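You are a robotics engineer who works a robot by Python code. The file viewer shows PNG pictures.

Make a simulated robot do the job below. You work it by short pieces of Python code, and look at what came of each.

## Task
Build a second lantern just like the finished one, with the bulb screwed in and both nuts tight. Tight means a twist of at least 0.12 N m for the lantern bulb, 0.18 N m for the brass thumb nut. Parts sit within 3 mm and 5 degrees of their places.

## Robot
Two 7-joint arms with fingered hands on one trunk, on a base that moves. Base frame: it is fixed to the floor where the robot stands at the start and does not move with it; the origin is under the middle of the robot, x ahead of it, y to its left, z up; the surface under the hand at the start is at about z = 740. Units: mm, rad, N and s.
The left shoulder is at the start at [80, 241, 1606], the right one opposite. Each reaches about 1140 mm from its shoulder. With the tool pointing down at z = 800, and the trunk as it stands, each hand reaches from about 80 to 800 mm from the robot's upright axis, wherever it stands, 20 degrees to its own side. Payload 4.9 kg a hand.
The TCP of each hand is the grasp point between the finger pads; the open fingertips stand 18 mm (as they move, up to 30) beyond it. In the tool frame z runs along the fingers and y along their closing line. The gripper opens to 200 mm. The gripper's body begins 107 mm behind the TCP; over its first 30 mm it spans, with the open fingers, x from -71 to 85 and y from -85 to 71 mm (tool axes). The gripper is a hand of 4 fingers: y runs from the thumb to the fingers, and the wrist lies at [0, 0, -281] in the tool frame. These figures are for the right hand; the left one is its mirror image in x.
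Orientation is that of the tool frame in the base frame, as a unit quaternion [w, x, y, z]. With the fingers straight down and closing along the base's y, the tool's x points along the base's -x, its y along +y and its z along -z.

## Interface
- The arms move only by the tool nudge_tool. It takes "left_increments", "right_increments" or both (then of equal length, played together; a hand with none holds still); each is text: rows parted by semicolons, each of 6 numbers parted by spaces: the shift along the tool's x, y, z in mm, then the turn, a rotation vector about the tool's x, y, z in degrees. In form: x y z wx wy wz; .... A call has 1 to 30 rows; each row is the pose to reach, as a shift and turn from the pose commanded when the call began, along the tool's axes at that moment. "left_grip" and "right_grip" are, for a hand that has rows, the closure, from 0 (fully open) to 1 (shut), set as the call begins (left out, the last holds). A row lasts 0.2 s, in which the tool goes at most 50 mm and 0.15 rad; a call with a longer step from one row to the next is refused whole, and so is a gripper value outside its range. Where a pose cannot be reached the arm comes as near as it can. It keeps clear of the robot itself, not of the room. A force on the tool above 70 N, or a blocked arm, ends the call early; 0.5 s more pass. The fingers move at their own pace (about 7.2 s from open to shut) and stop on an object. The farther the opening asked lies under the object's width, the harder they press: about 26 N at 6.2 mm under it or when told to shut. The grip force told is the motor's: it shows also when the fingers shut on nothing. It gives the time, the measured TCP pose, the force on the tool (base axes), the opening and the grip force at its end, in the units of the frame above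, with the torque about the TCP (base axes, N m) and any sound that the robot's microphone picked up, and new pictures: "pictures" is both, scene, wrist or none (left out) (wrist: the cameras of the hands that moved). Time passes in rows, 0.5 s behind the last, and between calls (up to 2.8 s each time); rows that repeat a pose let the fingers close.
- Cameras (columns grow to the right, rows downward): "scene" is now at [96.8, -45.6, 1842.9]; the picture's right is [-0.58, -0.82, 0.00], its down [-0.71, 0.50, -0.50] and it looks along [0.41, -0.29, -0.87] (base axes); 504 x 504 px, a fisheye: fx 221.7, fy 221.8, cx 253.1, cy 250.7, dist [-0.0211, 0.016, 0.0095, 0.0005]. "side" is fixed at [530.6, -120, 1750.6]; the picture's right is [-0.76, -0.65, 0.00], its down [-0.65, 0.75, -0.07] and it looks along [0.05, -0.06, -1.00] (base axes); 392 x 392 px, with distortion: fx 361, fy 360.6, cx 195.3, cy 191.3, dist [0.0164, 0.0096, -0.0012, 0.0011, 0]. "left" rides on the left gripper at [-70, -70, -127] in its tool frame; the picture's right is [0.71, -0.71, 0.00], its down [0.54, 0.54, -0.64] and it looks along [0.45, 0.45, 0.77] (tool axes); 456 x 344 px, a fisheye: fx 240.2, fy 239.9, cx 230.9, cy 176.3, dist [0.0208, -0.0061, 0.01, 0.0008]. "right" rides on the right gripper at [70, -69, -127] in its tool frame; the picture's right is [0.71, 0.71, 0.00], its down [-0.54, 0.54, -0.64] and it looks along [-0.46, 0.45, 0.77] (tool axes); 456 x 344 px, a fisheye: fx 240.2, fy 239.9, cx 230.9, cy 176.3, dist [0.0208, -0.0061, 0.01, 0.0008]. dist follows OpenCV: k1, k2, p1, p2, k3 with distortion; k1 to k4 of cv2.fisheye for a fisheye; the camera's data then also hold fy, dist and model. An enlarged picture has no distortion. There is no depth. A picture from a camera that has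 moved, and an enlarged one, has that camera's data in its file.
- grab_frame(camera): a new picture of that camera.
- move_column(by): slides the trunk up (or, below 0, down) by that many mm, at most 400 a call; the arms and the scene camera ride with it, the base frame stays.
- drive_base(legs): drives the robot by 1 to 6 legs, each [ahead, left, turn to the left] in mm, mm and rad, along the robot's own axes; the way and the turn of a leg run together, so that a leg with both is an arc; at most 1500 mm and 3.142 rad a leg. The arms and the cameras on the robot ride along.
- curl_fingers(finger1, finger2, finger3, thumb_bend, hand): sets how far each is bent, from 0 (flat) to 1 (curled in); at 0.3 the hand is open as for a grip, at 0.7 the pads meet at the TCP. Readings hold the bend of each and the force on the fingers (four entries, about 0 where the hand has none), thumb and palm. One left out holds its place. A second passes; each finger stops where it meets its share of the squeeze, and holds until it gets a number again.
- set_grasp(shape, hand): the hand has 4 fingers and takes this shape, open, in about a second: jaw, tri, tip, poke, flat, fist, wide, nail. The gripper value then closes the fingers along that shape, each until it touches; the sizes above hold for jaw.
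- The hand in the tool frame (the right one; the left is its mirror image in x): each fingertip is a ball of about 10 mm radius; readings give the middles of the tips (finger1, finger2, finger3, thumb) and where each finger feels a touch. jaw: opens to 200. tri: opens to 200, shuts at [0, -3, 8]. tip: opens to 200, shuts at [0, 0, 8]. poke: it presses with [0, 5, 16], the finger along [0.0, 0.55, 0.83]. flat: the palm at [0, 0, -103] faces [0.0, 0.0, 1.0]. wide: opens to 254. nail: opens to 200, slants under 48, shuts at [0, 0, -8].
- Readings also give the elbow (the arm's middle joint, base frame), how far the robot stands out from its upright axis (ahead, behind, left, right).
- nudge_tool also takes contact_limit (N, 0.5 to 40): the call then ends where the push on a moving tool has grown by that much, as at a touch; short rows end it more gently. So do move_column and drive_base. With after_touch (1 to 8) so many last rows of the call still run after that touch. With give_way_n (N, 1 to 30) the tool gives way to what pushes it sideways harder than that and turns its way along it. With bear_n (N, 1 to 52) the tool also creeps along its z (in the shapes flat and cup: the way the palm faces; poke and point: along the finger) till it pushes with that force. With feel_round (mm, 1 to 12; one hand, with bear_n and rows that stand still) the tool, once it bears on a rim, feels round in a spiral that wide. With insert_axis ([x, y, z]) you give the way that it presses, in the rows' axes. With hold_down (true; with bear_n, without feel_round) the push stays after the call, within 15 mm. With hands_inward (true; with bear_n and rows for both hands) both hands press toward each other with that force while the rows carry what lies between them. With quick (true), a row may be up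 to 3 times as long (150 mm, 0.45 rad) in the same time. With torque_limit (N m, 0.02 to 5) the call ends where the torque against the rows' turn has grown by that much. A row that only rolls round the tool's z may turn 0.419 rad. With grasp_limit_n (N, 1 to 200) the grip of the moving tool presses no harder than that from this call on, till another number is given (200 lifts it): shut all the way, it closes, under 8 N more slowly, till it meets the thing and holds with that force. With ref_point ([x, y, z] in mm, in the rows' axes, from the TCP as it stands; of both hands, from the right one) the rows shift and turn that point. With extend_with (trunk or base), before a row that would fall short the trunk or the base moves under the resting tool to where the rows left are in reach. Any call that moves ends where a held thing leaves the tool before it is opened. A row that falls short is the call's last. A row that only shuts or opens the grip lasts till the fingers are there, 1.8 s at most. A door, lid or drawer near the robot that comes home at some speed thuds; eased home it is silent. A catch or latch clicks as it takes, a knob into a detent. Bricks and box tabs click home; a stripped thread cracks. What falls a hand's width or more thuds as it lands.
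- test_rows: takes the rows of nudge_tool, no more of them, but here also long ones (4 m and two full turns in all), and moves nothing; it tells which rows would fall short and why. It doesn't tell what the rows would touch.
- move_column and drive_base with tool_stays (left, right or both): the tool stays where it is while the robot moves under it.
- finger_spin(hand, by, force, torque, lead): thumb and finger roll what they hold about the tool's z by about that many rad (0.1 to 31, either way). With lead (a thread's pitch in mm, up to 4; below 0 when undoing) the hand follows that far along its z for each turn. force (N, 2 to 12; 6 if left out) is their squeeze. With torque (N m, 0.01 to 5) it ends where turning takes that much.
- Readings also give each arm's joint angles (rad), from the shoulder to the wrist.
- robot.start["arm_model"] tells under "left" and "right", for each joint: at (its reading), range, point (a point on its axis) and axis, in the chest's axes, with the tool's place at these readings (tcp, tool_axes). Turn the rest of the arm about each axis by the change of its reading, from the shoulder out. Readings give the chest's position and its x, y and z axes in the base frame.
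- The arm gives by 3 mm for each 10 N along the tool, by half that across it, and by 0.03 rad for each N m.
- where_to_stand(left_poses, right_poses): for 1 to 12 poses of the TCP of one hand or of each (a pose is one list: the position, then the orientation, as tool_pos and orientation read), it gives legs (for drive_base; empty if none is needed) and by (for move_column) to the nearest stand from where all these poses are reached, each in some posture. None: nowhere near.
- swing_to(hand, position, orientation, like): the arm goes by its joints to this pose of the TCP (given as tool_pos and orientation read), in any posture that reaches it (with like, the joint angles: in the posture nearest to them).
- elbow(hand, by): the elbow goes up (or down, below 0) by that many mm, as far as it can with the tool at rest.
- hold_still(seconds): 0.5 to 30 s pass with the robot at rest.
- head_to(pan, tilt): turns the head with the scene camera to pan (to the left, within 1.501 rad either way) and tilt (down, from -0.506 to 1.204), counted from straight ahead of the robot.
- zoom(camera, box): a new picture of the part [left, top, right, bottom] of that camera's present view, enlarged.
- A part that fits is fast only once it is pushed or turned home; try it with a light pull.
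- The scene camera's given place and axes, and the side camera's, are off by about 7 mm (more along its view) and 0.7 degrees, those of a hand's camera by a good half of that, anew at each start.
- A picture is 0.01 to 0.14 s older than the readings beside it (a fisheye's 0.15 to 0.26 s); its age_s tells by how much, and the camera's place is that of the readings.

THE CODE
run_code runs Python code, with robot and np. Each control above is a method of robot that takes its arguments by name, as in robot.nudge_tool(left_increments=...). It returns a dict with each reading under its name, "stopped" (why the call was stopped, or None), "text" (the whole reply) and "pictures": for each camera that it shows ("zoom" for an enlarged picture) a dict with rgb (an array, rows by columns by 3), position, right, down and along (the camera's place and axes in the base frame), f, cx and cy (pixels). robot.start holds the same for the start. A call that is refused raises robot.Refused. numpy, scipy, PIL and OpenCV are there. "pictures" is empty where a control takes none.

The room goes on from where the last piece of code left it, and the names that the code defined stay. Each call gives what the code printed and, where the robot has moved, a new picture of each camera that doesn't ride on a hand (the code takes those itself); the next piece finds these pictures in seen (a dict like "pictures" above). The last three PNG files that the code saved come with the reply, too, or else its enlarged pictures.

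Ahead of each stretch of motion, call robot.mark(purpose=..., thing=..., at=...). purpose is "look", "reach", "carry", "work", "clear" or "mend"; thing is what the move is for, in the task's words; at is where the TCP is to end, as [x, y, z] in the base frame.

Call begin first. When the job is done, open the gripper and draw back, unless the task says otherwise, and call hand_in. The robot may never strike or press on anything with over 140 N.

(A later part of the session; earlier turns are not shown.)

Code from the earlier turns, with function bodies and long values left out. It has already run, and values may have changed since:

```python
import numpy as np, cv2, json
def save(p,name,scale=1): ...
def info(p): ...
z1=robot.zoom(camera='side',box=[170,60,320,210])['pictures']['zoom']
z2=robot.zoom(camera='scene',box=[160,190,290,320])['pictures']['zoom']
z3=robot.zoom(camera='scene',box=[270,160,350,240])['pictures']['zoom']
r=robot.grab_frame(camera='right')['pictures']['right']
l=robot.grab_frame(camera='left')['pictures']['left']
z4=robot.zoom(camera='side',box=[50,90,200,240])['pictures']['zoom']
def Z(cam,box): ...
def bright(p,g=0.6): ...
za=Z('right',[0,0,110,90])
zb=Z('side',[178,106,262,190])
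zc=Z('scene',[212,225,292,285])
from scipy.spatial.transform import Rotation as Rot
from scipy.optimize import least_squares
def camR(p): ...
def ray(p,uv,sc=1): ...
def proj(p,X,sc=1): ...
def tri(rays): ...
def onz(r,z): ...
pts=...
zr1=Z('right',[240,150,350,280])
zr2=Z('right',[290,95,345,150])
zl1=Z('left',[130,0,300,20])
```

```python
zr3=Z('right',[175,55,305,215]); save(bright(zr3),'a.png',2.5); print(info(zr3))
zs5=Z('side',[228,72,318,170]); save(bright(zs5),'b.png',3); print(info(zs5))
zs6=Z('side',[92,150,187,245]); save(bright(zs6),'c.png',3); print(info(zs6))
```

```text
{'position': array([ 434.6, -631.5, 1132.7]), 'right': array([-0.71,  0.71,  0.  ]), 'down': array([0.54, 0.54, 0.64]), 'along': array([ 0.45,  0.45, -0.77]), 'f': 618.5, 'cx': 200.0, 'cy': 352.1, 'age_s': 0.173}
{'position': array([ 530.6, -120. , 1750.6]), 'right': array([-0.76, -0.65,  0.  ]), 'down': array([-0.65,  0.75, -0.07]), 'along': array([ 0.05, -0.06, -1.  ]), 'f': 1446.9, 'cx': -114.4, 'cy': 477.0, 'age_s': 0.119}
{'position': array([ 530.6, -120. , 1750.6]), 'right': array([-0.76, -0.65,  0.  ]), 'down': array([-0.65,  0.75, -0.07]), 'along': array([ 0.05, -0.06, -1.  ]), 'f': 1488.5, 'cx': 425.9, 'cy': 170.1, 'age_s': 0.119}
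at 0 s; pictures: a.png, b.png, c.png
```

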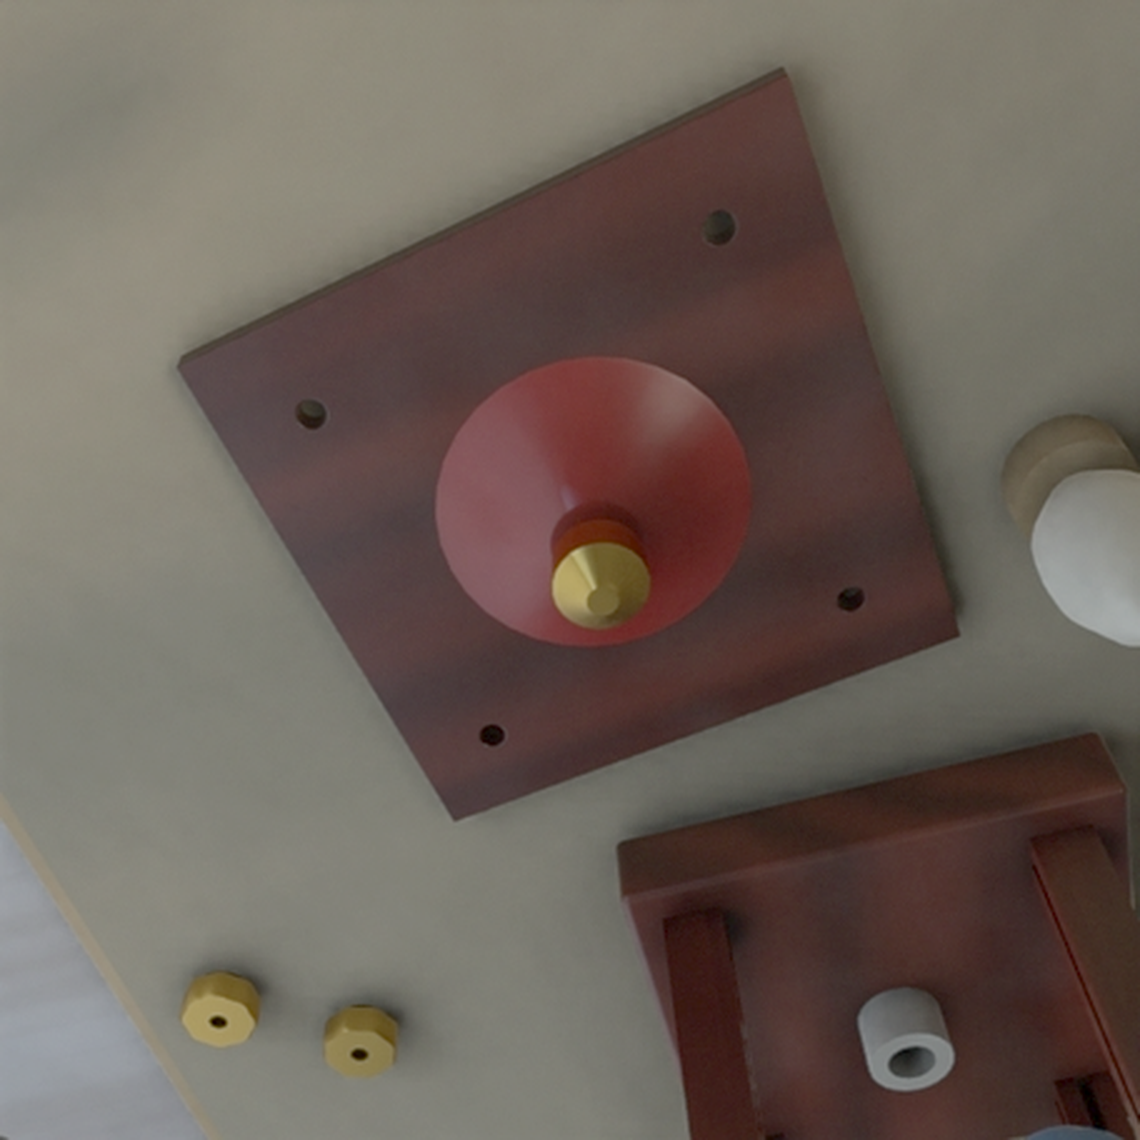

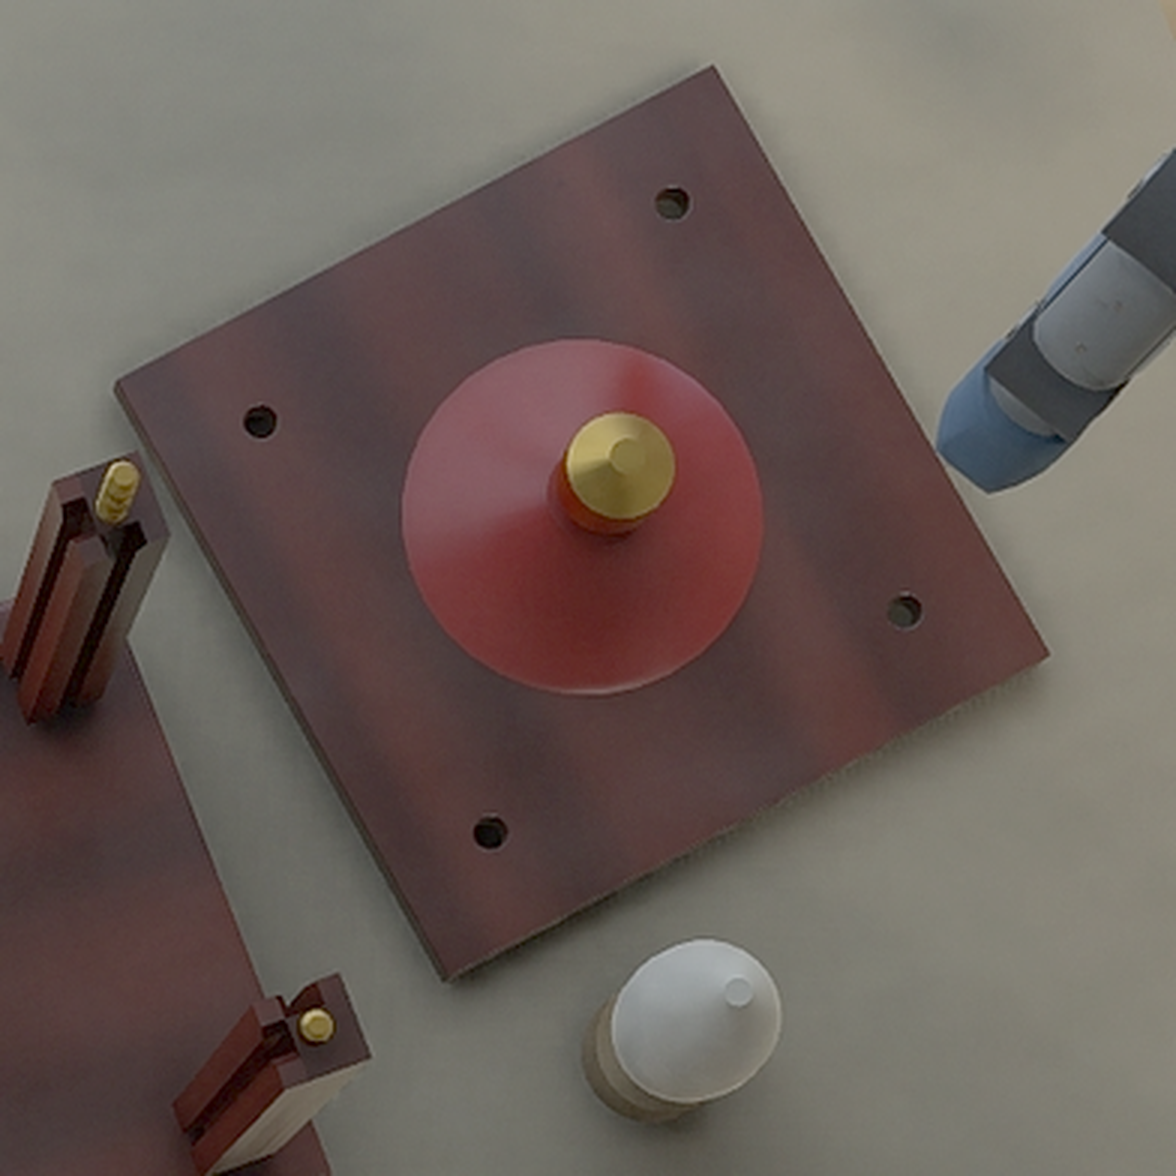

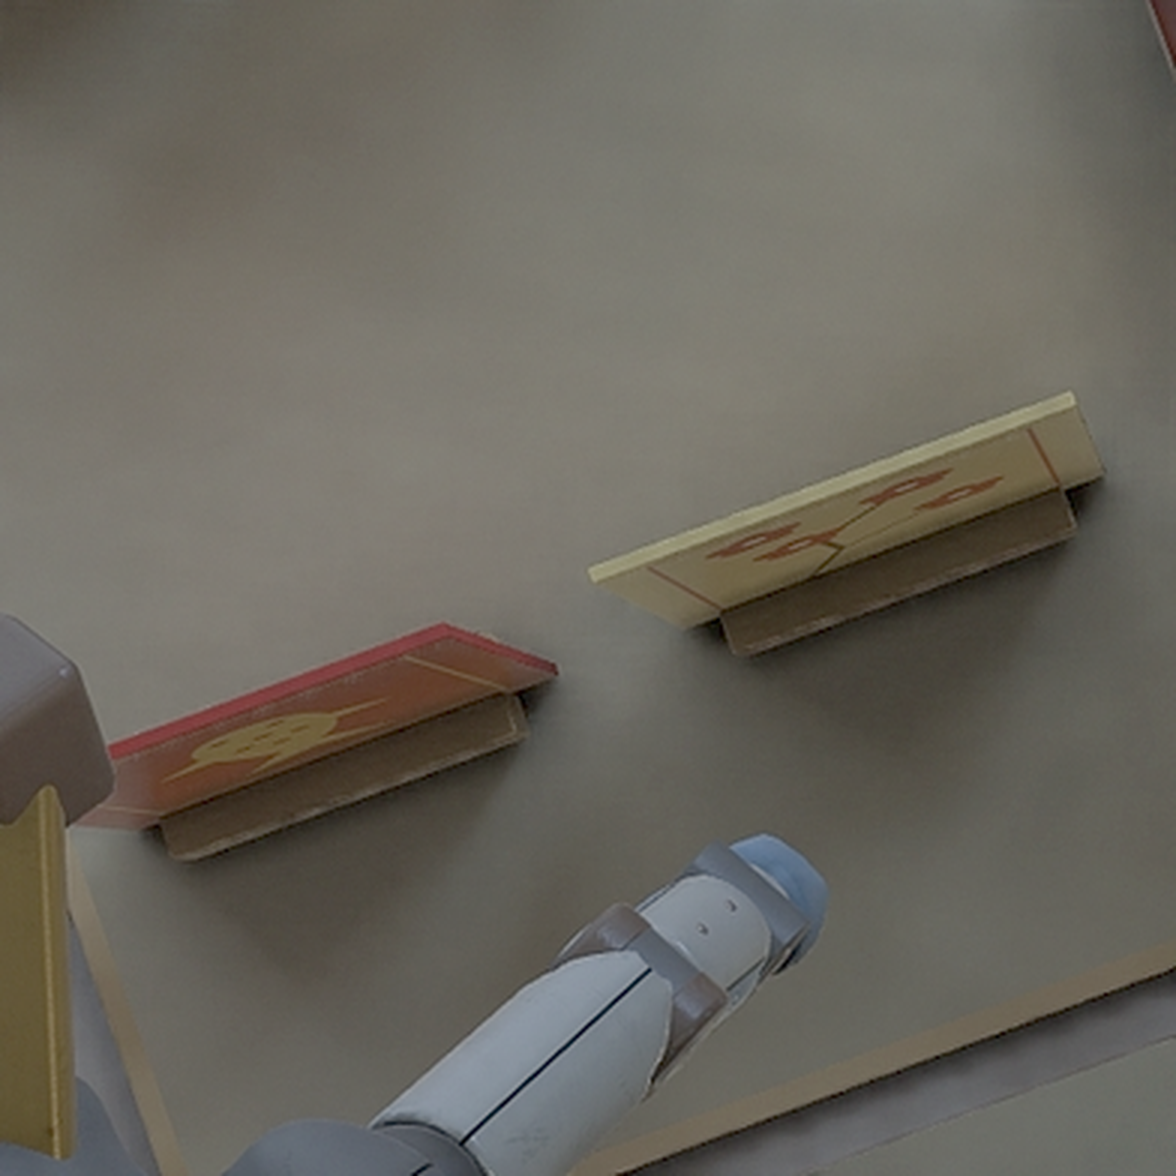

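```python
zs7=Z('side',[58,75,163,180]); save(bright(zs7),'a.png',3); print(info(zs7))
zc2=Z('scene',[168,220,226,282]); save(bright(zc2),'b.png',2.5); print(info(zc2))
zl2=Z('left',[120,0,456,10]); save(bright(zl2),'c.png',2.5); print(info(zl2))
```

```text
{'position': array([ 530.6, -120. , 1750.6]), 'right': array([-0.76, -0.65,  0.  ]), 'down': array([-0.65,  0.75, -0.07]), 'along': array([ 0.05, -0.06, -1.  ]), 'f': 1349.7, 'cx': 512.5, 'cy': 433.8, 'age_s': 0.119}
{'position': array([  96.8,  -45.6, 1842.9]), 'right': array([-0.58, -0.82,  0.  ]), 'down': array([-0.71,  0.5 , -0.5 ]), 'along': array([ 0.41, -0.29, -0.87]), 'f': 1697.6, 'cx': 702.5, 'cy': 249.4, 'age_s': 0.167}
{'position': array([ 654.5,  -16.4, 1153.3]), 'right': array([-0.71, -0.71, -0.  ]), 'down': array([-0.54,  0.54,  0.64]), 'along': array([-0.45,  0.46, -0.77]), 'f': 165.5, 'cx': 100.9, 'cy': 354.6, 'age_s': 0.17}
at 0 s; pictures: a.png, b.png, c.png
```

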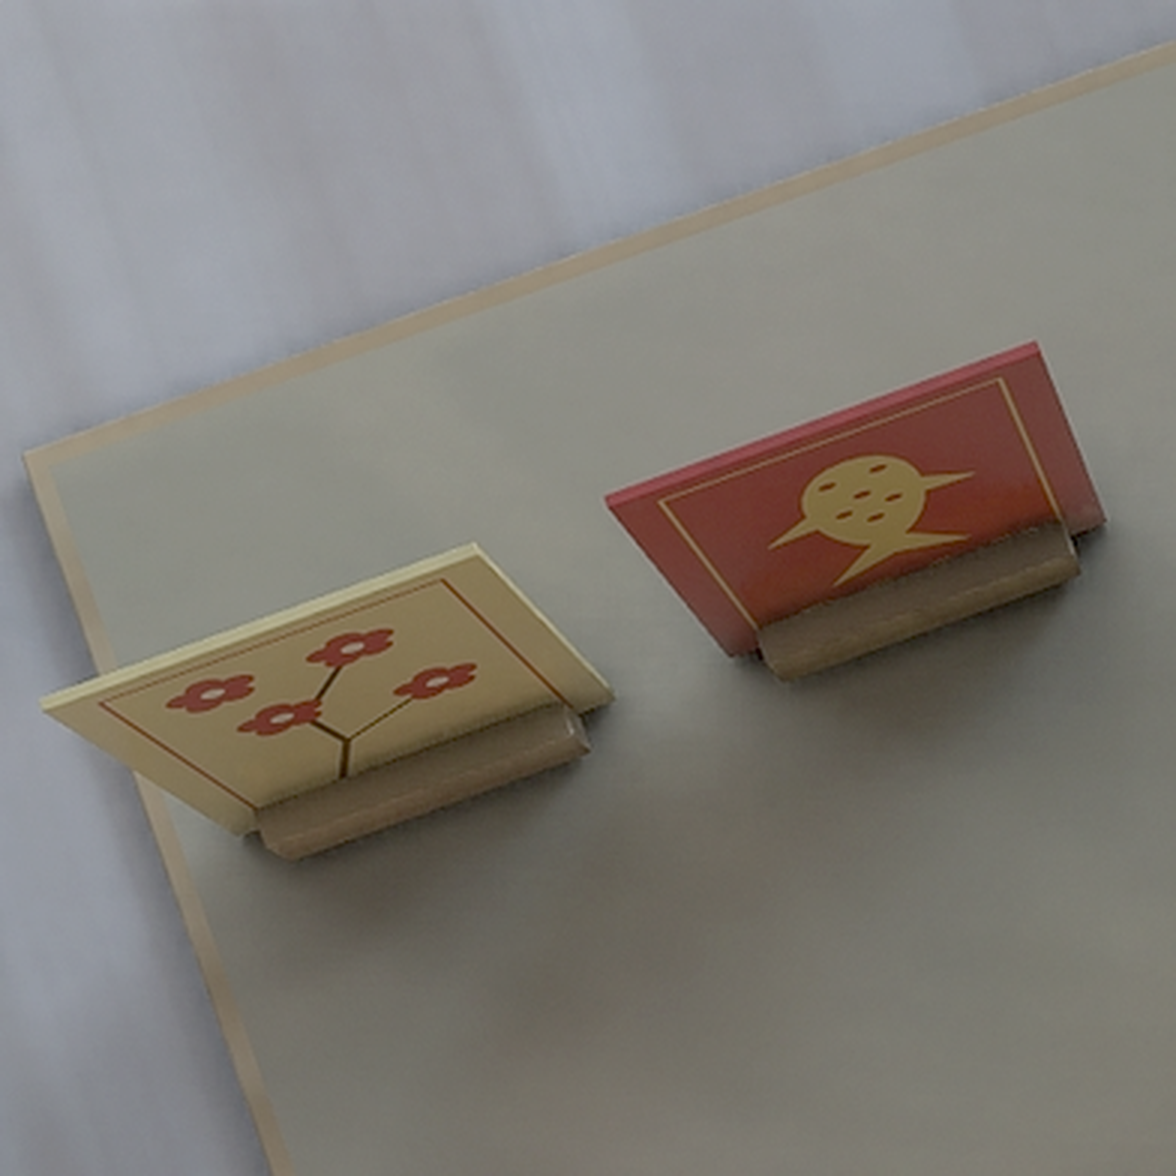

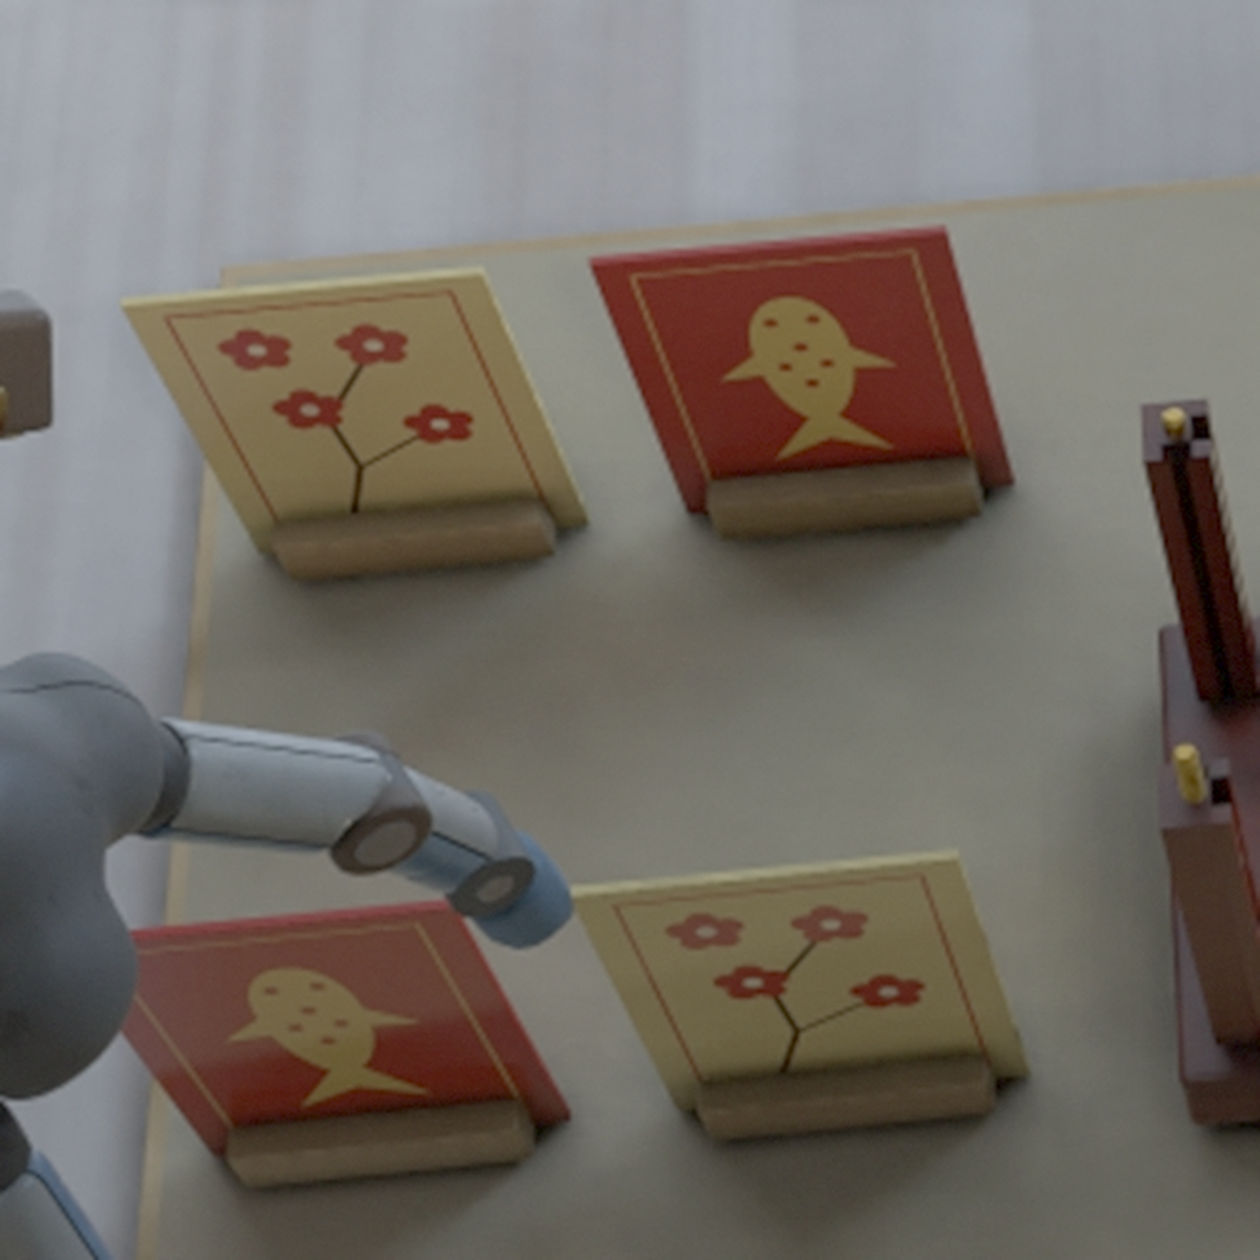

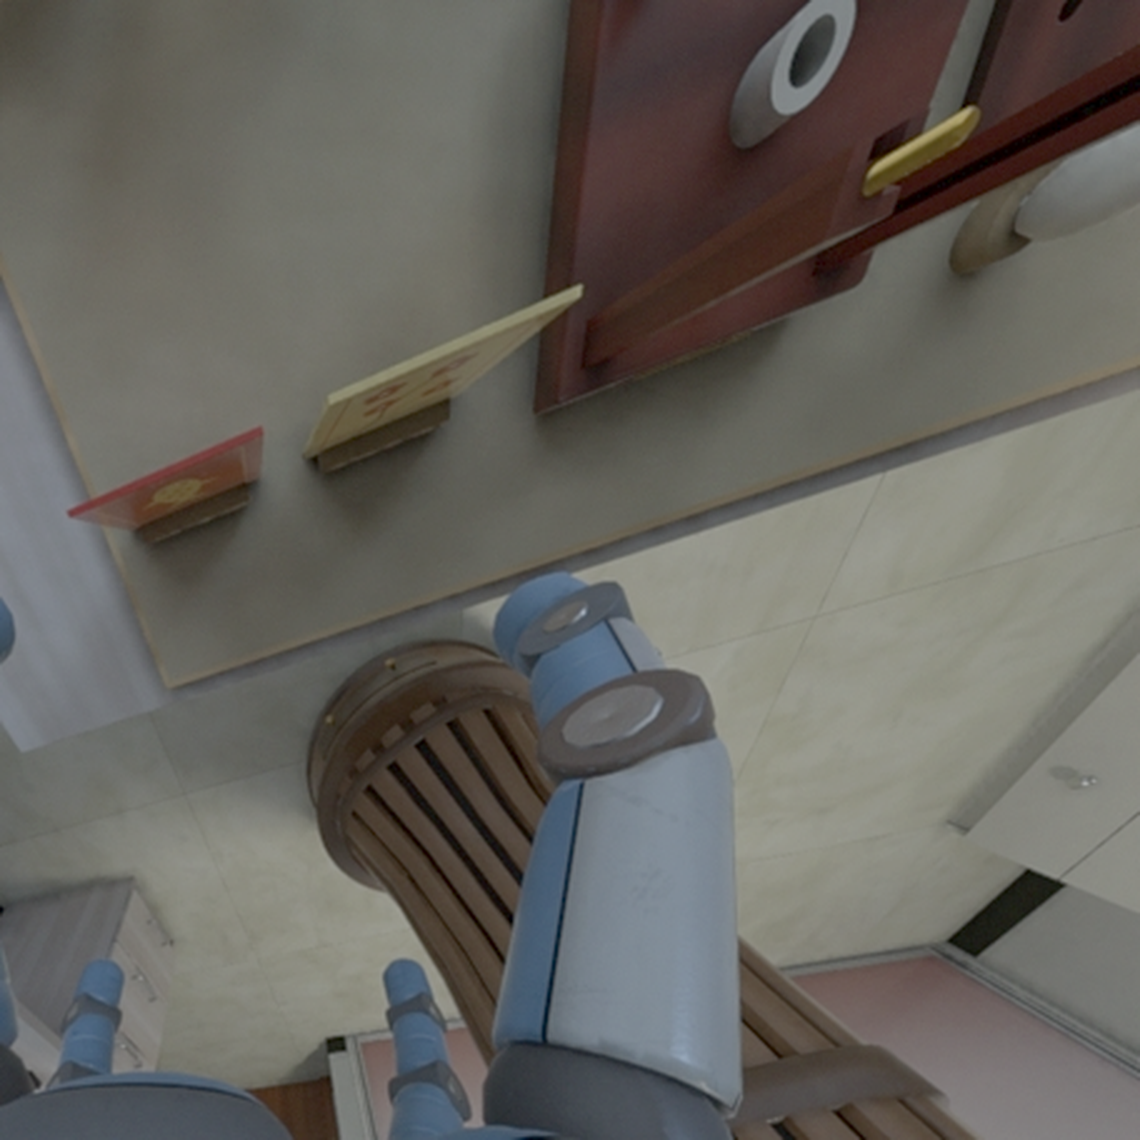

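```python
OBS=[]
def add(cam,p,sc,d,sig=1.5):
    q=info(p)
    for k,uv in d.items(): OBS.append((cam,q,sc,k,np.array(uv,float),sig))
add('side',zb,3,{'BL':(156,331),'BR':(786,80),'FR':(1012,719),'FL':(390,937),'sock':(541,654)})
add('side',zs5,3,{'BR':(122,474),'FR':(318,1023),'h1':(260,421),'h2':(673,203),'h3':(904,611),'h4':(490,832),'knob':(626,456),'bulb':(738,991),'r1':(116,383),'r2':(714,65),'r3':(1050,655),'r4':(449,977)})
add('side',z1,2,{'n1':(171,83),'n2':(147,171)})
add('side',zs6,3,{'P4a':(591,575),'P4b':(1073,398),'P3b':(446,629)})
add('side',zs7,3,{'P1a':(42,705),'P1b':(477,548),'P2a':(607,501),'P2b':(1036,346),'mBL':(22,453),'f1':(211,694),'f2':(350,647),'f3':(281,717),'f4':(437,681)})
add('scene',zc,2.5,{'BL':(177,395),'BR':(508,339),'FR':(542,654),'FL':(186,665),'sock':(379,692),'n1':(458,234),'n2':(391,325),'h1':(702,488),'h2':(980,427),'h3':(1069,672),'h4':(780,738),'knob':(889,512),'bulb':(864,792),'r1':(624,451),'r2':(1023,364),'r3':(1154,718),'r4':(733,816)})
add('scene',zc2,2.5,{'P1a':(122,304),'P1b':(484,272),'P2a':(590,262),'P2b':(945,230),'P4b':(957,854),'mBL':(222,269),'f1':(256,350),'f2':(373,345),'f3':(310,410),'f4':(439,424),'BL':(1173,416),'FL':(1185,752)},2)
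add('right',zr1,2.5,{'BR':(317,802),'FR':(873,638),'BL':(391,988),'sock':(494,433),'P2b':(67,1004)})
add('right',zr2,2,{'bulb':(571,731)},2)
add('right',zr3,2.5,{'h2':(311,414),'h3':(718,228),'h4':(850,599),'h1':(491,735),'knob':(602,600),'n1':(218,1021),'n2':(359,1054),'sock':(911,1061),'r2':(178,369),'r3':(789,76),'r4':(959,635),'r1':(455,821)})
add('left',zl1,2,{'P3a':(101,411),'P3b':(575,205),'P4a':(736,133),'mFL':(344,836)})
add('left',zl2,2.5,{'P4b':(582,290),'sock':(813,51),'FL':(970,115)},2.5)
add('scene',z2,2,{'mFL':(128,803)},2)
LEVEL=[['h1','h2','h3','h4','r1','r2','r3','r4'],['BL','FR'],['BR','FL'],['n1','n2'],['P1a','P1b','P2a','P2b','P3a','P3b','P4a','P4b'],['mBL','mFL']]
CAMS=['side','scene','right','left']
CAL={c:np.zeros(6) for c in CAMS}; PT={}
FIX={}   # name -> (xyz, sigma xyz)
def corr(p,cam,cal=None):
    c=(cal or CAL)[cam]; R=camR(p); R2=R@Rot.from_rotvec(np.radians(c[3:])).as_matrix()
    q=dict(p); q['position']=np.array(p['position'])+R@c[:3]; q['right'],q['down'],q['along']=R2.T; return q
def bundle(verbose=True):
    global CAL,PT
    names=sorted({o[3] for o in OBS})
    pre=[]
    for cam,p,sc,k,uv,sig in OBS:
        o,d=ray(p,uv,sc); R=camR(p); dc=R.T@d
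        o2,d2=ray(p,uv+[1,0],sc); o3,d3=ray(p,uv+[0,1],sc)
        a=max(np.linalg.norm(d2-d),np.linalg.norm(d3-d))*sig
        a=np.hypot(a,0.0003 if cam=='side' else 0.0008)
        pre.append((CAMS.index(cam),o,R,dc,names.index(k),a))
    X0=[]
    for k in names:
        if k in PT: X0.append(PT[k]); continue
        rs=[ray(o[1],o[4],o[2]) for o in OBS if o[3]==k]
        X0.append(tri(rs)[0] if len({tuple(r[0]) for r in rs})>1 else onz(rs[0],850))
    ci=np.array([q[0] for q in pre]);O=np.array([q[1] for q in pre]);RR=np.array([q[2] for q in pre]);DC=np.array([q[3] for q in pre]);ki=np.array([q[4] for q in pre]);A=np.array([q[5] for q in pre])
    def res(x,det=False):
        C=x[:24].reshape(4,6);X=x[24:].reshape(-1,3)
        Rc=Rot.from_rotvec(np.radians(C[:,3:])).as_matrix()
        v=np.einsum('nji,nj->ni',RR,X[ki]-O)-C[ci,:3]; v=np.einsum('nji,nj->ni',Rc[ci],v); dist=np.linalg.norm(v,axis=1)[:,None]
        e=v/dist-DC
        if det: return np.linalg.norm(e*dist,axis=1)
        out=[(e/A[:,None]).ravel()]
        S=np.array([[4,4,6,.4,.4,.4]]*2+[[2.3,2.3,3.3,.23,.23,.23]]*2)
        out.append((C/S).ravel())
        for g in LEVEL:
            z=np.array([X[names.index(k),2] for k in g if k in names]); out.append((z-z.mean())/0.2)
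        for k,(P,s) in FIX.items():
            if k in names: out.append((X[names.index(k)]-P)/np.array(s))
        return np.concatenate(out)
    s=least_squares(res,np.concatenate([np.concatenate([CAL[c] for c in CAMS]),np.ravel(X0)]),loss='soft_l1',f_scale=2)
    cov=np.linalg.pinv(s.jac.T@s.jac); sd=np.sqrt(np.diag(cov))
    CAL={c:s.x[6*i:6*i+6] for i,c in enumerate(CAMS)}; PT={k:s.x[24+3*i:27+3*i] for i,k in enumerate(names)}
    e=res(s.x,True)
    print('cost',s.cost,'rms mm',np.sqrt((e**2).mean()),[(o[0],o[3],round(float(x),1)) for o,x in zip(OBS,e) if x>0.9])
    for i,c in enumerate(CAMS): print(c,CAL[c],sd[6*i:6*i+6])
    if verbose:
        for i,k in enumerate(names):
            if verbose is True or k in verbose: print(k,PT[k],sd[24+3*i:27+3*i])
bundle()
```

```text
cost 13.543169161587155 rms mm 0.28682041576728096 []
side [ 1.39  0.27 10.05 -0.02  0.07 -0.22] [2.43 2.36 3.7  0.14 0.16 0.16]
scene [  1.95   0.6  -17.5    0.34  -0.09  -0.26] [2.9  2.83 5.04 0.15 0.15 0.16]
right [-1.38  2.23  1.71 -0.33  0.03  0.27] [1.98 2.32 2.47 0.18 0.17 0.16]
left [ 0.85 -0.06  1.86  0.13 -0.17  0.18] [2.1  1.86 2.29 0.21 0.2  0.2 ]
BL [ 673.61 -265.96  918.03] [1.98 1.88 2.66]
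BR [ 621.22 -361.87  933.15] [1.88 1.9  2.55]
FL [ 577.75 -213.67  933.15] [1.84 1.82 2.55]
FR [ 525.08 -309.68  918.09] [1.86 1.83 2.64]
P1a [899.6  -54.78 876.48] [2.87 2.42 3.01]
P1b [ 851.93 -142.22  876.48] [2.61 2.18 3.01]
P2a [ 837.68 -168.42  876.48] [2.54 2.13 3.01]
P2b [ 790.29 -255.34  876.47] [2.33 2.02 3.  ]
P3a [725.29  41.29 876.48] [2.32 2.63 3.01]
P3b [677.11 -46.61 876.48] [2.07 2.2  3.01]
P4a [662.88 -73.   876.48] [2.02 2.12 3.01]
P4b [ 615.29 -160.33  876.5 ] [1.94 1.96 3.  ]
bulb [ 461.77 -393.74  829.82] [2.05 2.02 2.92]
f1 [883.47 -79.46 851.94] [3.33 2.37 5.24]
f2 [ 868.63 -107.59  848.55] [3.21 2.28 5.19]
f3 [880.43 -84.59 819.99] [3.35 2.38 5.44]
f4 [ 863.34 -114.3   807.95] [3.22 2.3  5.44]
h1 [ 625.75 -445.51  755.14] [2.16 2.25 3.31]
h2 [ 587.04 -547.95  755.15] [2.19 2.53 3.32]
h3 [ 484.59 -509.29  755.15] [2.17 2.38 3.31]
h4 [ 523.17 -406.87  755.16] [2.09 2.14 3.31]
knob [ 555.24 -477.2   801.95] [2.06 2.24 3.12]
mBL [1001.97  -88.43  746.92] [3.83 2.59 4.9 ]
mFL [635.32 112.12 746.93] [2.38 3.22 4.89]
n1 [ 772.13 -432.14  761.84] [2.52 2.34 3.44]
n2 [ 750.58 -387.35  761.86] [2.42 2.24 3.44]
r1 [ 656.69 -430.54  755.12] [2.2  2.23 3.32]
r2 [ 601.13 -579.32  755.17] [2.24 2.66 3.32]
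r3 [ 452.46 -523.29  755.16] [2.22 2.43 3.32]
r4 [ 508.44 -375.14  755.12] [2.09 2.09 3.31]
sock [ 599.1  -287.62  801.18] [2.01 1.96 3.17]
at 0 s; pictures: none, as the robot has not moved
```

```python
def cray(cam,p,uv,sc): return ray(corr(p,cam),uv,sc)
# finished lantern
print('plate right-bottom',tri([cray('scene',z3,(527,757),2),cray('right',za,(470,411),2)]))
print('base FR top',tri([cray('scene',z3,(604,716),2),cray('right',za,(267,212),2)]))
for n,uv,z in [('roof FR',(694,556),917),('roof BR',(577,353),917),('pin FR',(633,530),917),('knob',(519,409),964),('nutBR',(559,369),933)]:
    print(n,onz(cray('scene',z3,uv,2),z))
for n,uv,z in [('roof FL',(392,714),917),('pin BL',(118,828),917),('nut FL',(188,661),933)]:
    print(n,onz(cray('right',za,uv,2),z))
# bulb profile: visual hull of revolution
def profile(cam,p,sc,poly,axis,zs,rmax=40):
    from matplotlib.path import Path
    P=Path(poly);q=corr(p,cam);th=np.linspace(0,2*np.pi,72);out=[]
    for z in zs:
        rr=0
        for r_ in np.arange(0.25,rmax,0.25):
            X=np.c_[axis[0]+r_*np.cos(th),axis[1]+r_*np.sin(th),np.full(72,z)]
            if P.contains_points(proj(q,X,sc)).all(): rr=r_
            else: break
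        out.append(rr)
    return out
def profile(cam,p,sc,poly,axis,zs,rmax=40):
    poly=np.array(poly,np.float32);q=corr(p,cam);th=np.linspace(0,2*np.pi,48);out=[]
    for z in zs:
        rr=0
        for r_ in np.arange(0.25,rmax,0.25):
            X=np.c_[axis[0]+r_*np.cos(th),axis[1]+r_*np.sin(th),np.full(48,z)]
            if all(cv2.pointPolygonTest(poly,(float(u),float(v)),False)>=0 for u,v in proj(q,X,sc)): rr=r_
            else: break
        out.append((int(z),float(rr)))
    return out
poly=[(298,545),(303,505),(325,465),(345,430),(380,403),(420,393),(480,392),(525,400),(560,425),(600,470),(630,525),(640,570),(638,630),(632,680),(610,720),(585,752),(520,763),(480,755),(380,706),(350,675),(322,635),(303,590)]
print(profile('right',zr2,2,poly,PT['bulb'],np.arange(764,832,3)))
z5=Z('scene',[256,258,278,280]); save(bright(z5),'a.png',2)
z6=Z('scene',[303,182,335,222]); save(bright(z6),'b.png',2)
z7=Z('side',[310,0,375,20]); save(bright(z7),'c.png',2)
```

```text
plate right-bottom (array([ 579.96, -906.56,  739.27]), [0.3, 0.3])
base FR top (array([ 564.42, -943.69,  768.14]), [0.9, 0.9])
roof FR [ 550.45 -936.24  917.  ]
roof BR [ 697.74 -993.46  917.  ]
pin FR [ 582.48 -922.96  917.  ]
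knob [ 654.26 -891.21  964.  ]
nutBR [ 683.93 -960.26  933.  ]
roof FL [ 608.85 -791.99  917.  ]
pin BL [ 721.33 -859.7   917.  ]
nut FL [ 620.67 -821.53  933.  ]
[(764, 6.75), (767, 8.75), (770, 10.25), (773, 11.75), (776, 13.25), (779, 15.0), (782, 16.0), (785, 16.75), (788, 17.0), (791, 17.0), (794, 17.0), (797, 16.75), (800, 16.25), (803, 15.75), (806, 14.75), (809, 13.75), (812, 12.5), (815, 11.5), (818, 10.5), (821, 9.0), (824, 7.0), (827, 4.75), (830, 2.75)]
at 0 s; pictures: a.png, b.png, c.png
```

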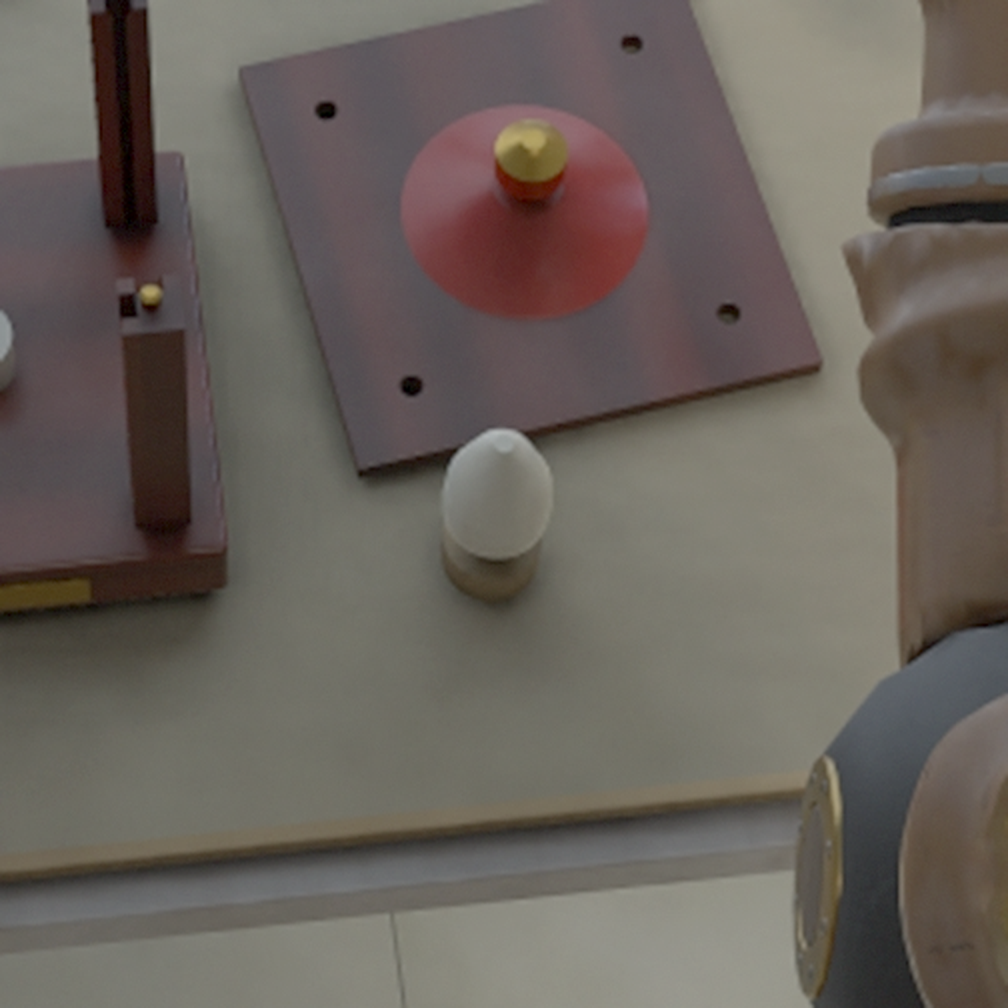

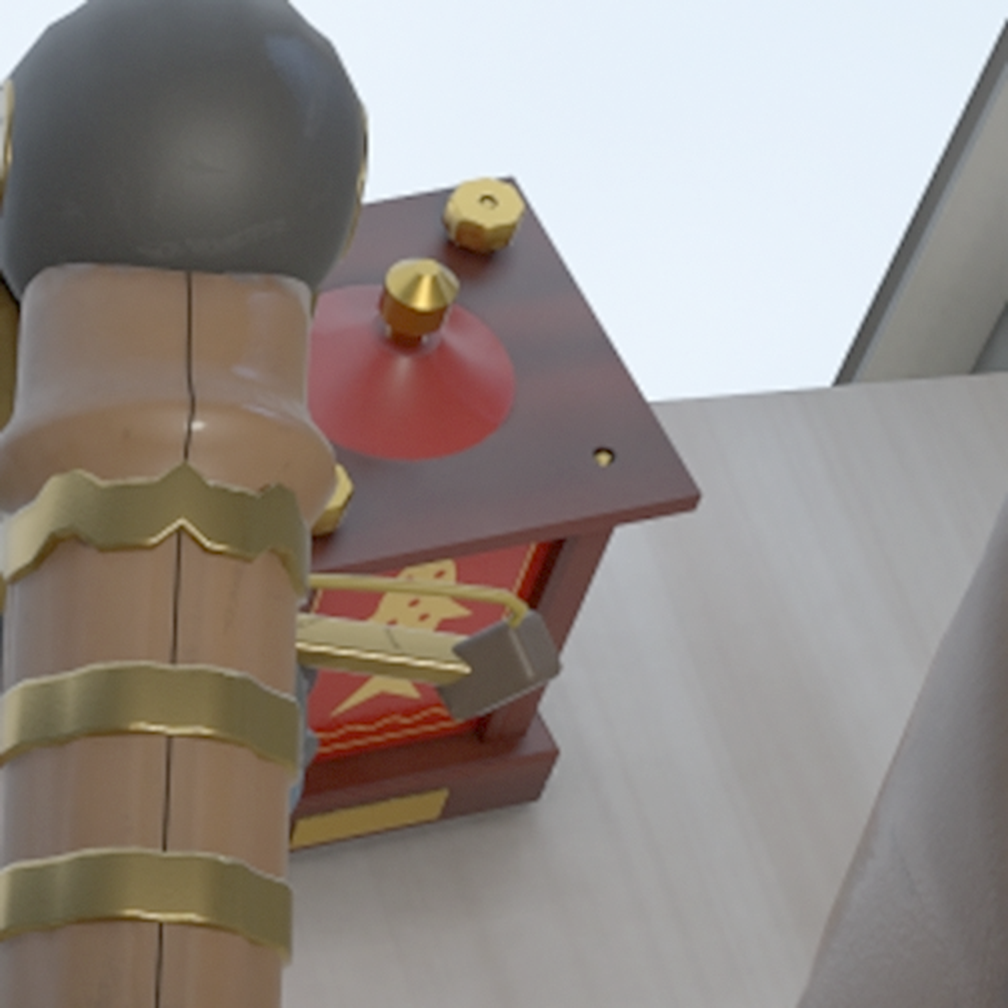

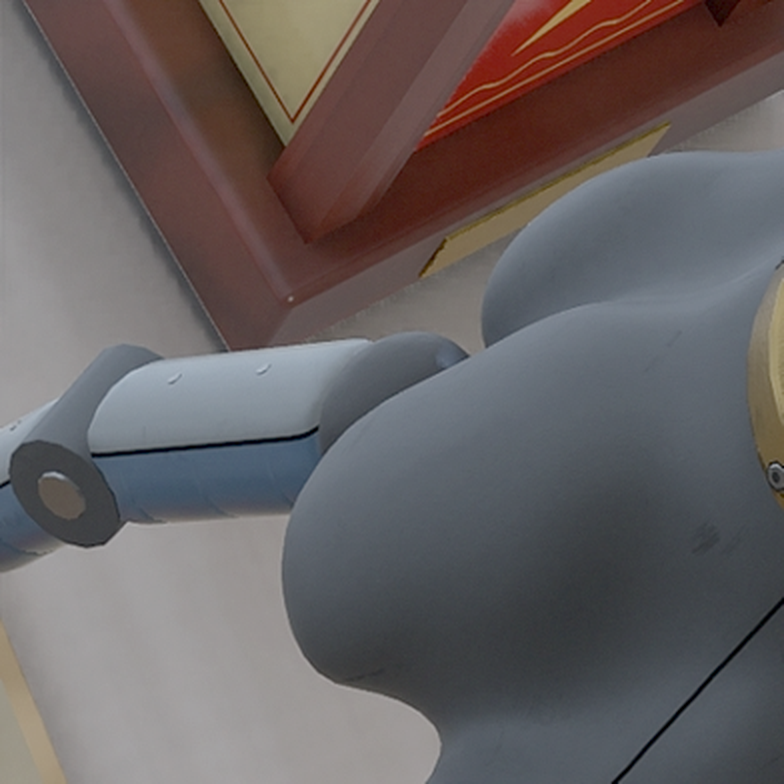

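```python
AM=robot.start['arm_model']
def Rz(a): return Rot.from_rotvec([0,0,a]).as_matrix()
R0=np.diag([-1.,1,-1])
def Ryaw(deg): return Rz(np.radians(deg))@R0
def fk(hand,q):
    m=AM[hand]; R=np.eye(3); t=np.zeros(3); P=[]
    for i in range(7):
        a=np.array(m['axis'][i]);a/=np.linalg.norm(a);p=np.array(m['point'][i]); P.append(R@p+t)
        Ri=Rot.from_rotvec(a*(q[i]-m['at'][i])).as_matrix()
        t=R@(p-Ri@p)+t; R=R@Ri
    return R@np.array(m['tcp'])+t, R@np.array(m['tool_axes']).T, P
def ik(hand,pos,Rt,chest,head,q0):
    lo,hi=np.array(AM[hand]['range']).T; Rc=Rz(head); p=Rc.T@(np.array(pos)-chest); Rr=Rc.T@Rt
    def f(q):
        a,b,_=fk(hand,q); return np.r_[a-p,300*Rot.from_matrix(b@Rr.T).as_rotvec(),0.5*(q-q0)[:6]]
    s=least_squares(f,np.clip(q0,lo+.03,hi-.03),bounds=(lo+.02,hi-.02)); return s.x,np.linalg.norm(s.fun[:6])
TH=np.radians(-28.55); U=np.array([np.cos(TH),np.sin(TH),0]); V=np.array([-np.sin(TH),np.cos(TH),0])
sp=robot.start['pictures']['side']
print('table edge u',[onz(cray('side',zs6,uv,3),742)@U for uv in [(1176,1000),(760,1160)]])
pan=np.array([632,-942,810.])+30*np.array([0.93,-0.36,0])
img=cv2.resize(bright(r),None,fx=2,fy=2)
for i,(bx,by,h) in enumerate([(140,-77,-0.5),(125,-105,-0.5),(110,-130,-0.5),(125,-105,-0.45),(110,-130,-0.45),(140,-77,-0.57)]):
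    Xl=Rz(h).T@(pan-[bx,by,0]); c=Rz(h)@r['position']+[bx,by,0]
    uv=proj(r,Xl,2); print(i,uv,'lateral',(c-pan)@[-.36,-.93,0],'along',(c-pan)@[-.93,.36,0])
    cv2.putText(img,str(i),tuple(int(x) for x in uv),0,0.5,(255,0,0),1); cv2.circle(img,tuple(int(x) for x in uv),2,(255,255,0),-1)
save(img,'a.png')
# finger geometry in the tool frame from the right camera
T0=np.array(robot.start['right_tool_pos']); 
def q2R(q): return Rot.from_quat([q[1],q[2],q[3],q[0]]).as_matrix()
Rr0=q2R(robot.start['right_orientation'])
def toolray(cam,p,uv,sc,T,R):
    o,d=cray(cam,p,uv,sc); return R.T@(o-T),R.T@d
for n,uv in [('tip',(302,450)),('dip',(295,485)),('pip',(295,560))]:
    o,d=toolray('right',r,uv,2,T0,Rr0); print(n,o+d*(0-o[1])/d[1])
for n,uv,off in [('tip',(205,100),0),('dip',(183,102),11),('pip',(147,196),13),('proxend',(165,535),0),('outer',(64,330),0),('inner',(210,320),0)]:
    o,d=toolray('right',r,uv,2,T0,Rr0); print(n,o+d*(off-o[0])/d[0])
for ch,h in [((125,-105,1606),-0.5)]:
  for hand,P in [('left',[(876,-98,870),(701,-3,870),(551,-261,1060),(573,-336,1060),(573,-336,900),(647,-314,900)]),('right',[(462,-394,805),(599,-288,1000),(599,-288,840),(772,-432,765),(750,-387,765),(578,-214,990),(578,-214,940)])]:
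    for p in P:
        q,e=ik(hand,p,Ryaw(-28.5),np.array(ch,float),h,np.array(robot.start[hand+'_joint angles'])); print(hand,p,q,round(e,1))
```

```text
table edge u [np.float64(497.45624850012564), np.float64(496.4206978291342)]
0 [253.78 436.32] lateral 53.532650670535325 along 451.1410353068118
1 [277.48 449.79] lateral 84.97265067053533 along 455.0110353068118
2 [298.16 462.04] lateral 113.62265067053534 along 459.9610353068118
3 [254.97 420.87] lateral 66.74629330138085 along 421.41656256739043
4 [276.2  435.12] lateral 95.39629330138082 along 426.3665625673905
5 [286.03 473.51] lateral 76.18112639031558 along 499.6139122119688
tip [-107.86    0.      6.68]
dip [-105.07    0.    -14.36]
pip [-87.63   0.   -55.49]
tip [   0.   -109.13   11.02]
dip [  11.   -104.55  -19.72]
pip [ 13.   -89.19 -58.47]
proxend [   0.    -58.84 -100.8 ]
outer [  0.   -86.87 -80.74]
inner [  0.   -67.55 -60.75]
left (876, -98, 870) [ 0.03  0.33  0.25  1.24 -0.08 -1.56  1.3 ] 0.0
left (701, -3, 870) [-0.07 -0.13  0.33  1.78  0.04 -1.65  1.31] 0.0
left (551, -261, 1060) [ 1.28 -0.48 -1.4   2.13 -0.52 -1.99  1.45] 0.0
left (573, -336, 1060) [ 0.6   0.45 -1.38  1.94  0.49 -1.99  2.54] 0.0
left (573, -336, 900) [-0.44  0.07 -0.05  1.64  0.   -1.71  2.07] 0.0
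left (647, -314, 900) [-0.37  0.13  0.02  1.57 -0.   -1.7   1.92] 0.0
right (462, -394, 805) [-0.01 -0.15 -0.32  1.63 -0.05 -1.49 -1.24] 0.0
right (599, -288, 1000) [-0.28  0.2  -0.39  1.74  0.08 -1.92 -0.88] 0.0
right (599, -288, 840) [-0.3   0.18 -0.38  1.38  0.07 -1.54 -0.89] 0.0
right (772, -432, 765) [-0.35  0.79 -0.33  0.19  0.28 -0.93 -1.15] 27.4
right (750, -387, 765) [-0.43  0.78 -0.17  0.19  0.15 -0.95 -1.11] 11.2
right (578, -214, 990) [-0.37  0.19 -0.46  1.74  0.09 -1.9  -0.72] 0.0
right (578, -214, 940) [-0.36  0.16 -0.47  1.64  0.08 -1.79 -0.73] 0.0
at 0 s; pictures: a.png
```

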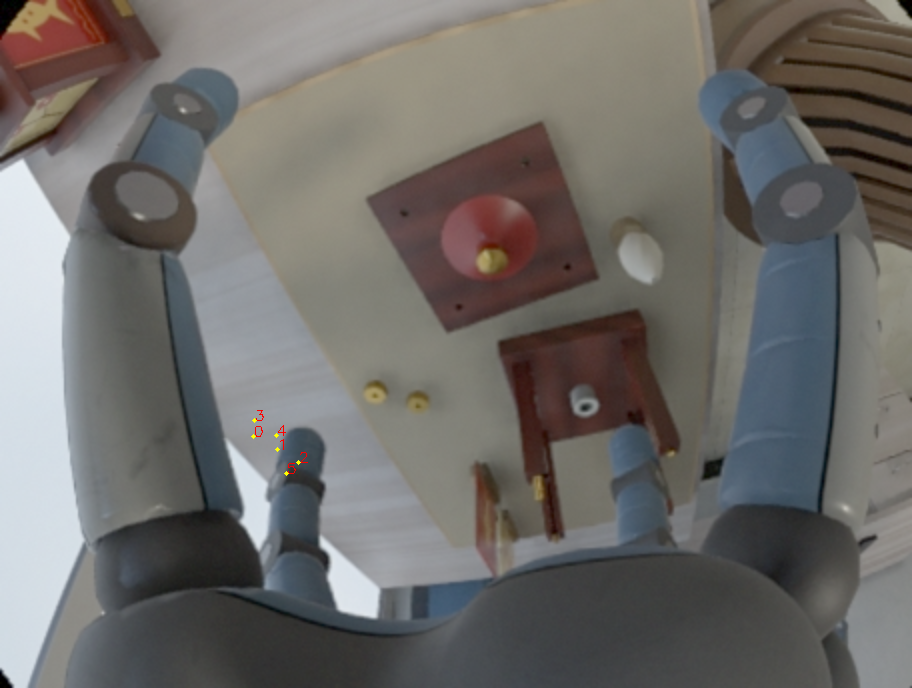

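```python
robot.mark(purpose='reach',thing='lantern bulb',at=[326,-843,1007])
S=robot.drive_base(legs=[[143,-91.5,-0.45]]); print(S['text'])
r=robot.grab_frame(camera='right')['pictures']['right']; l=robot.grab_frame(camera='left')['pictures']['left']
def ZA(cam,X,half,p=None):
    p=p or robot.grab_frame(camera=cam)['pictures'][cam]
    H,W=p['rgb'].shape[:2]
    u,v=proj(corr(p,cam),X)
    u=min(max(u,1),W-1); v=min(max(v,1),H-1)
    hu=min(half,u,W-u); hv=min(half,v,H-v)
    return Z(cam,[u-hu,v-hv,u+hu,v+hv])
save(bright(r),'a.png',2);save(bright(l),'b.png',2)
zf=ZA('right',[632,-942,830],38,r); save(bright(zf),'c.png',2)
```

```text
time_s: 2.2
left_tool_pos: [665.5, -324.5, 1025.3]
left_orientation: [-0.001, 0.22, 0.975, 0.002]
left_force: [-0.2, 0.5, 0.8]
left_moment: [0.02, 0.02, -0.04]
left_width: 199.9
left_finger_force: 0.0
left_shape: jaw
left_bend: [0.3, 0.3, 0.3, 0.3]
left_finger forces: [0.1, 0.0, 0.0, 0.1, 0.1, 0.0]
left_fingertips: [[-109.8, -0.3, 7.9], [0.0, 109.6, 8.1], [110.1, 0.4, 8.1], [-0.6, -110.0, 7.7]]
left_joint angles: [-0.368, 0.227, 0.016, 1.761, -0.005, -1.988, 1.922]
left_elbow: [386.4, -39.2, 1180.5]
right_tool_pos: [327.5, -845.8, 1005.5]
right_orientation: [-0.001, 0.22, 0.975, 0.003]
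right_force: [0.6, -0.5, -0.4]
right_moment: [-0.01, -0.01, -0.02]
right_width: 199.9
right_finger_force: 0.0
right_shape: jaw
right_bend: [0.3, 0.3, 0.3, 0.3]
right_finger forces: [0.0, 0.1, 0.0, 0.1, 0.0, 0.0]
right_fingertips: [[109.2, 0.5, 8.3], [0.5, 108.5, 7.8], [-108.6, -0.4, 8.5], [0.0, -110.4, 8.2]]
right_joint angles: [0.464, 0.206, 0.216, 1.747, -0.045, -1.948, -2.264]
right_elbow: [155.7, -481.4, 1177.3]
trunk travel left (down, up): [-624.0, 216.0]
robot x, y, heading: [114.0, -118.2, -0.446]
stands out: [707.0, 300.0, 338.0, 684.0]
chest position: [117.9, -125.5, 1605.9]
chest axes: [[0.9023, -0.431, -0.0041], [0.431, 0.9023, 0.0023], [0.0027, -0.0039, 1.0]]
head pan, tilt: [-0.616, 1.047]
at 2 s; pictures: scene, side, a.png, b.png, c.png
```

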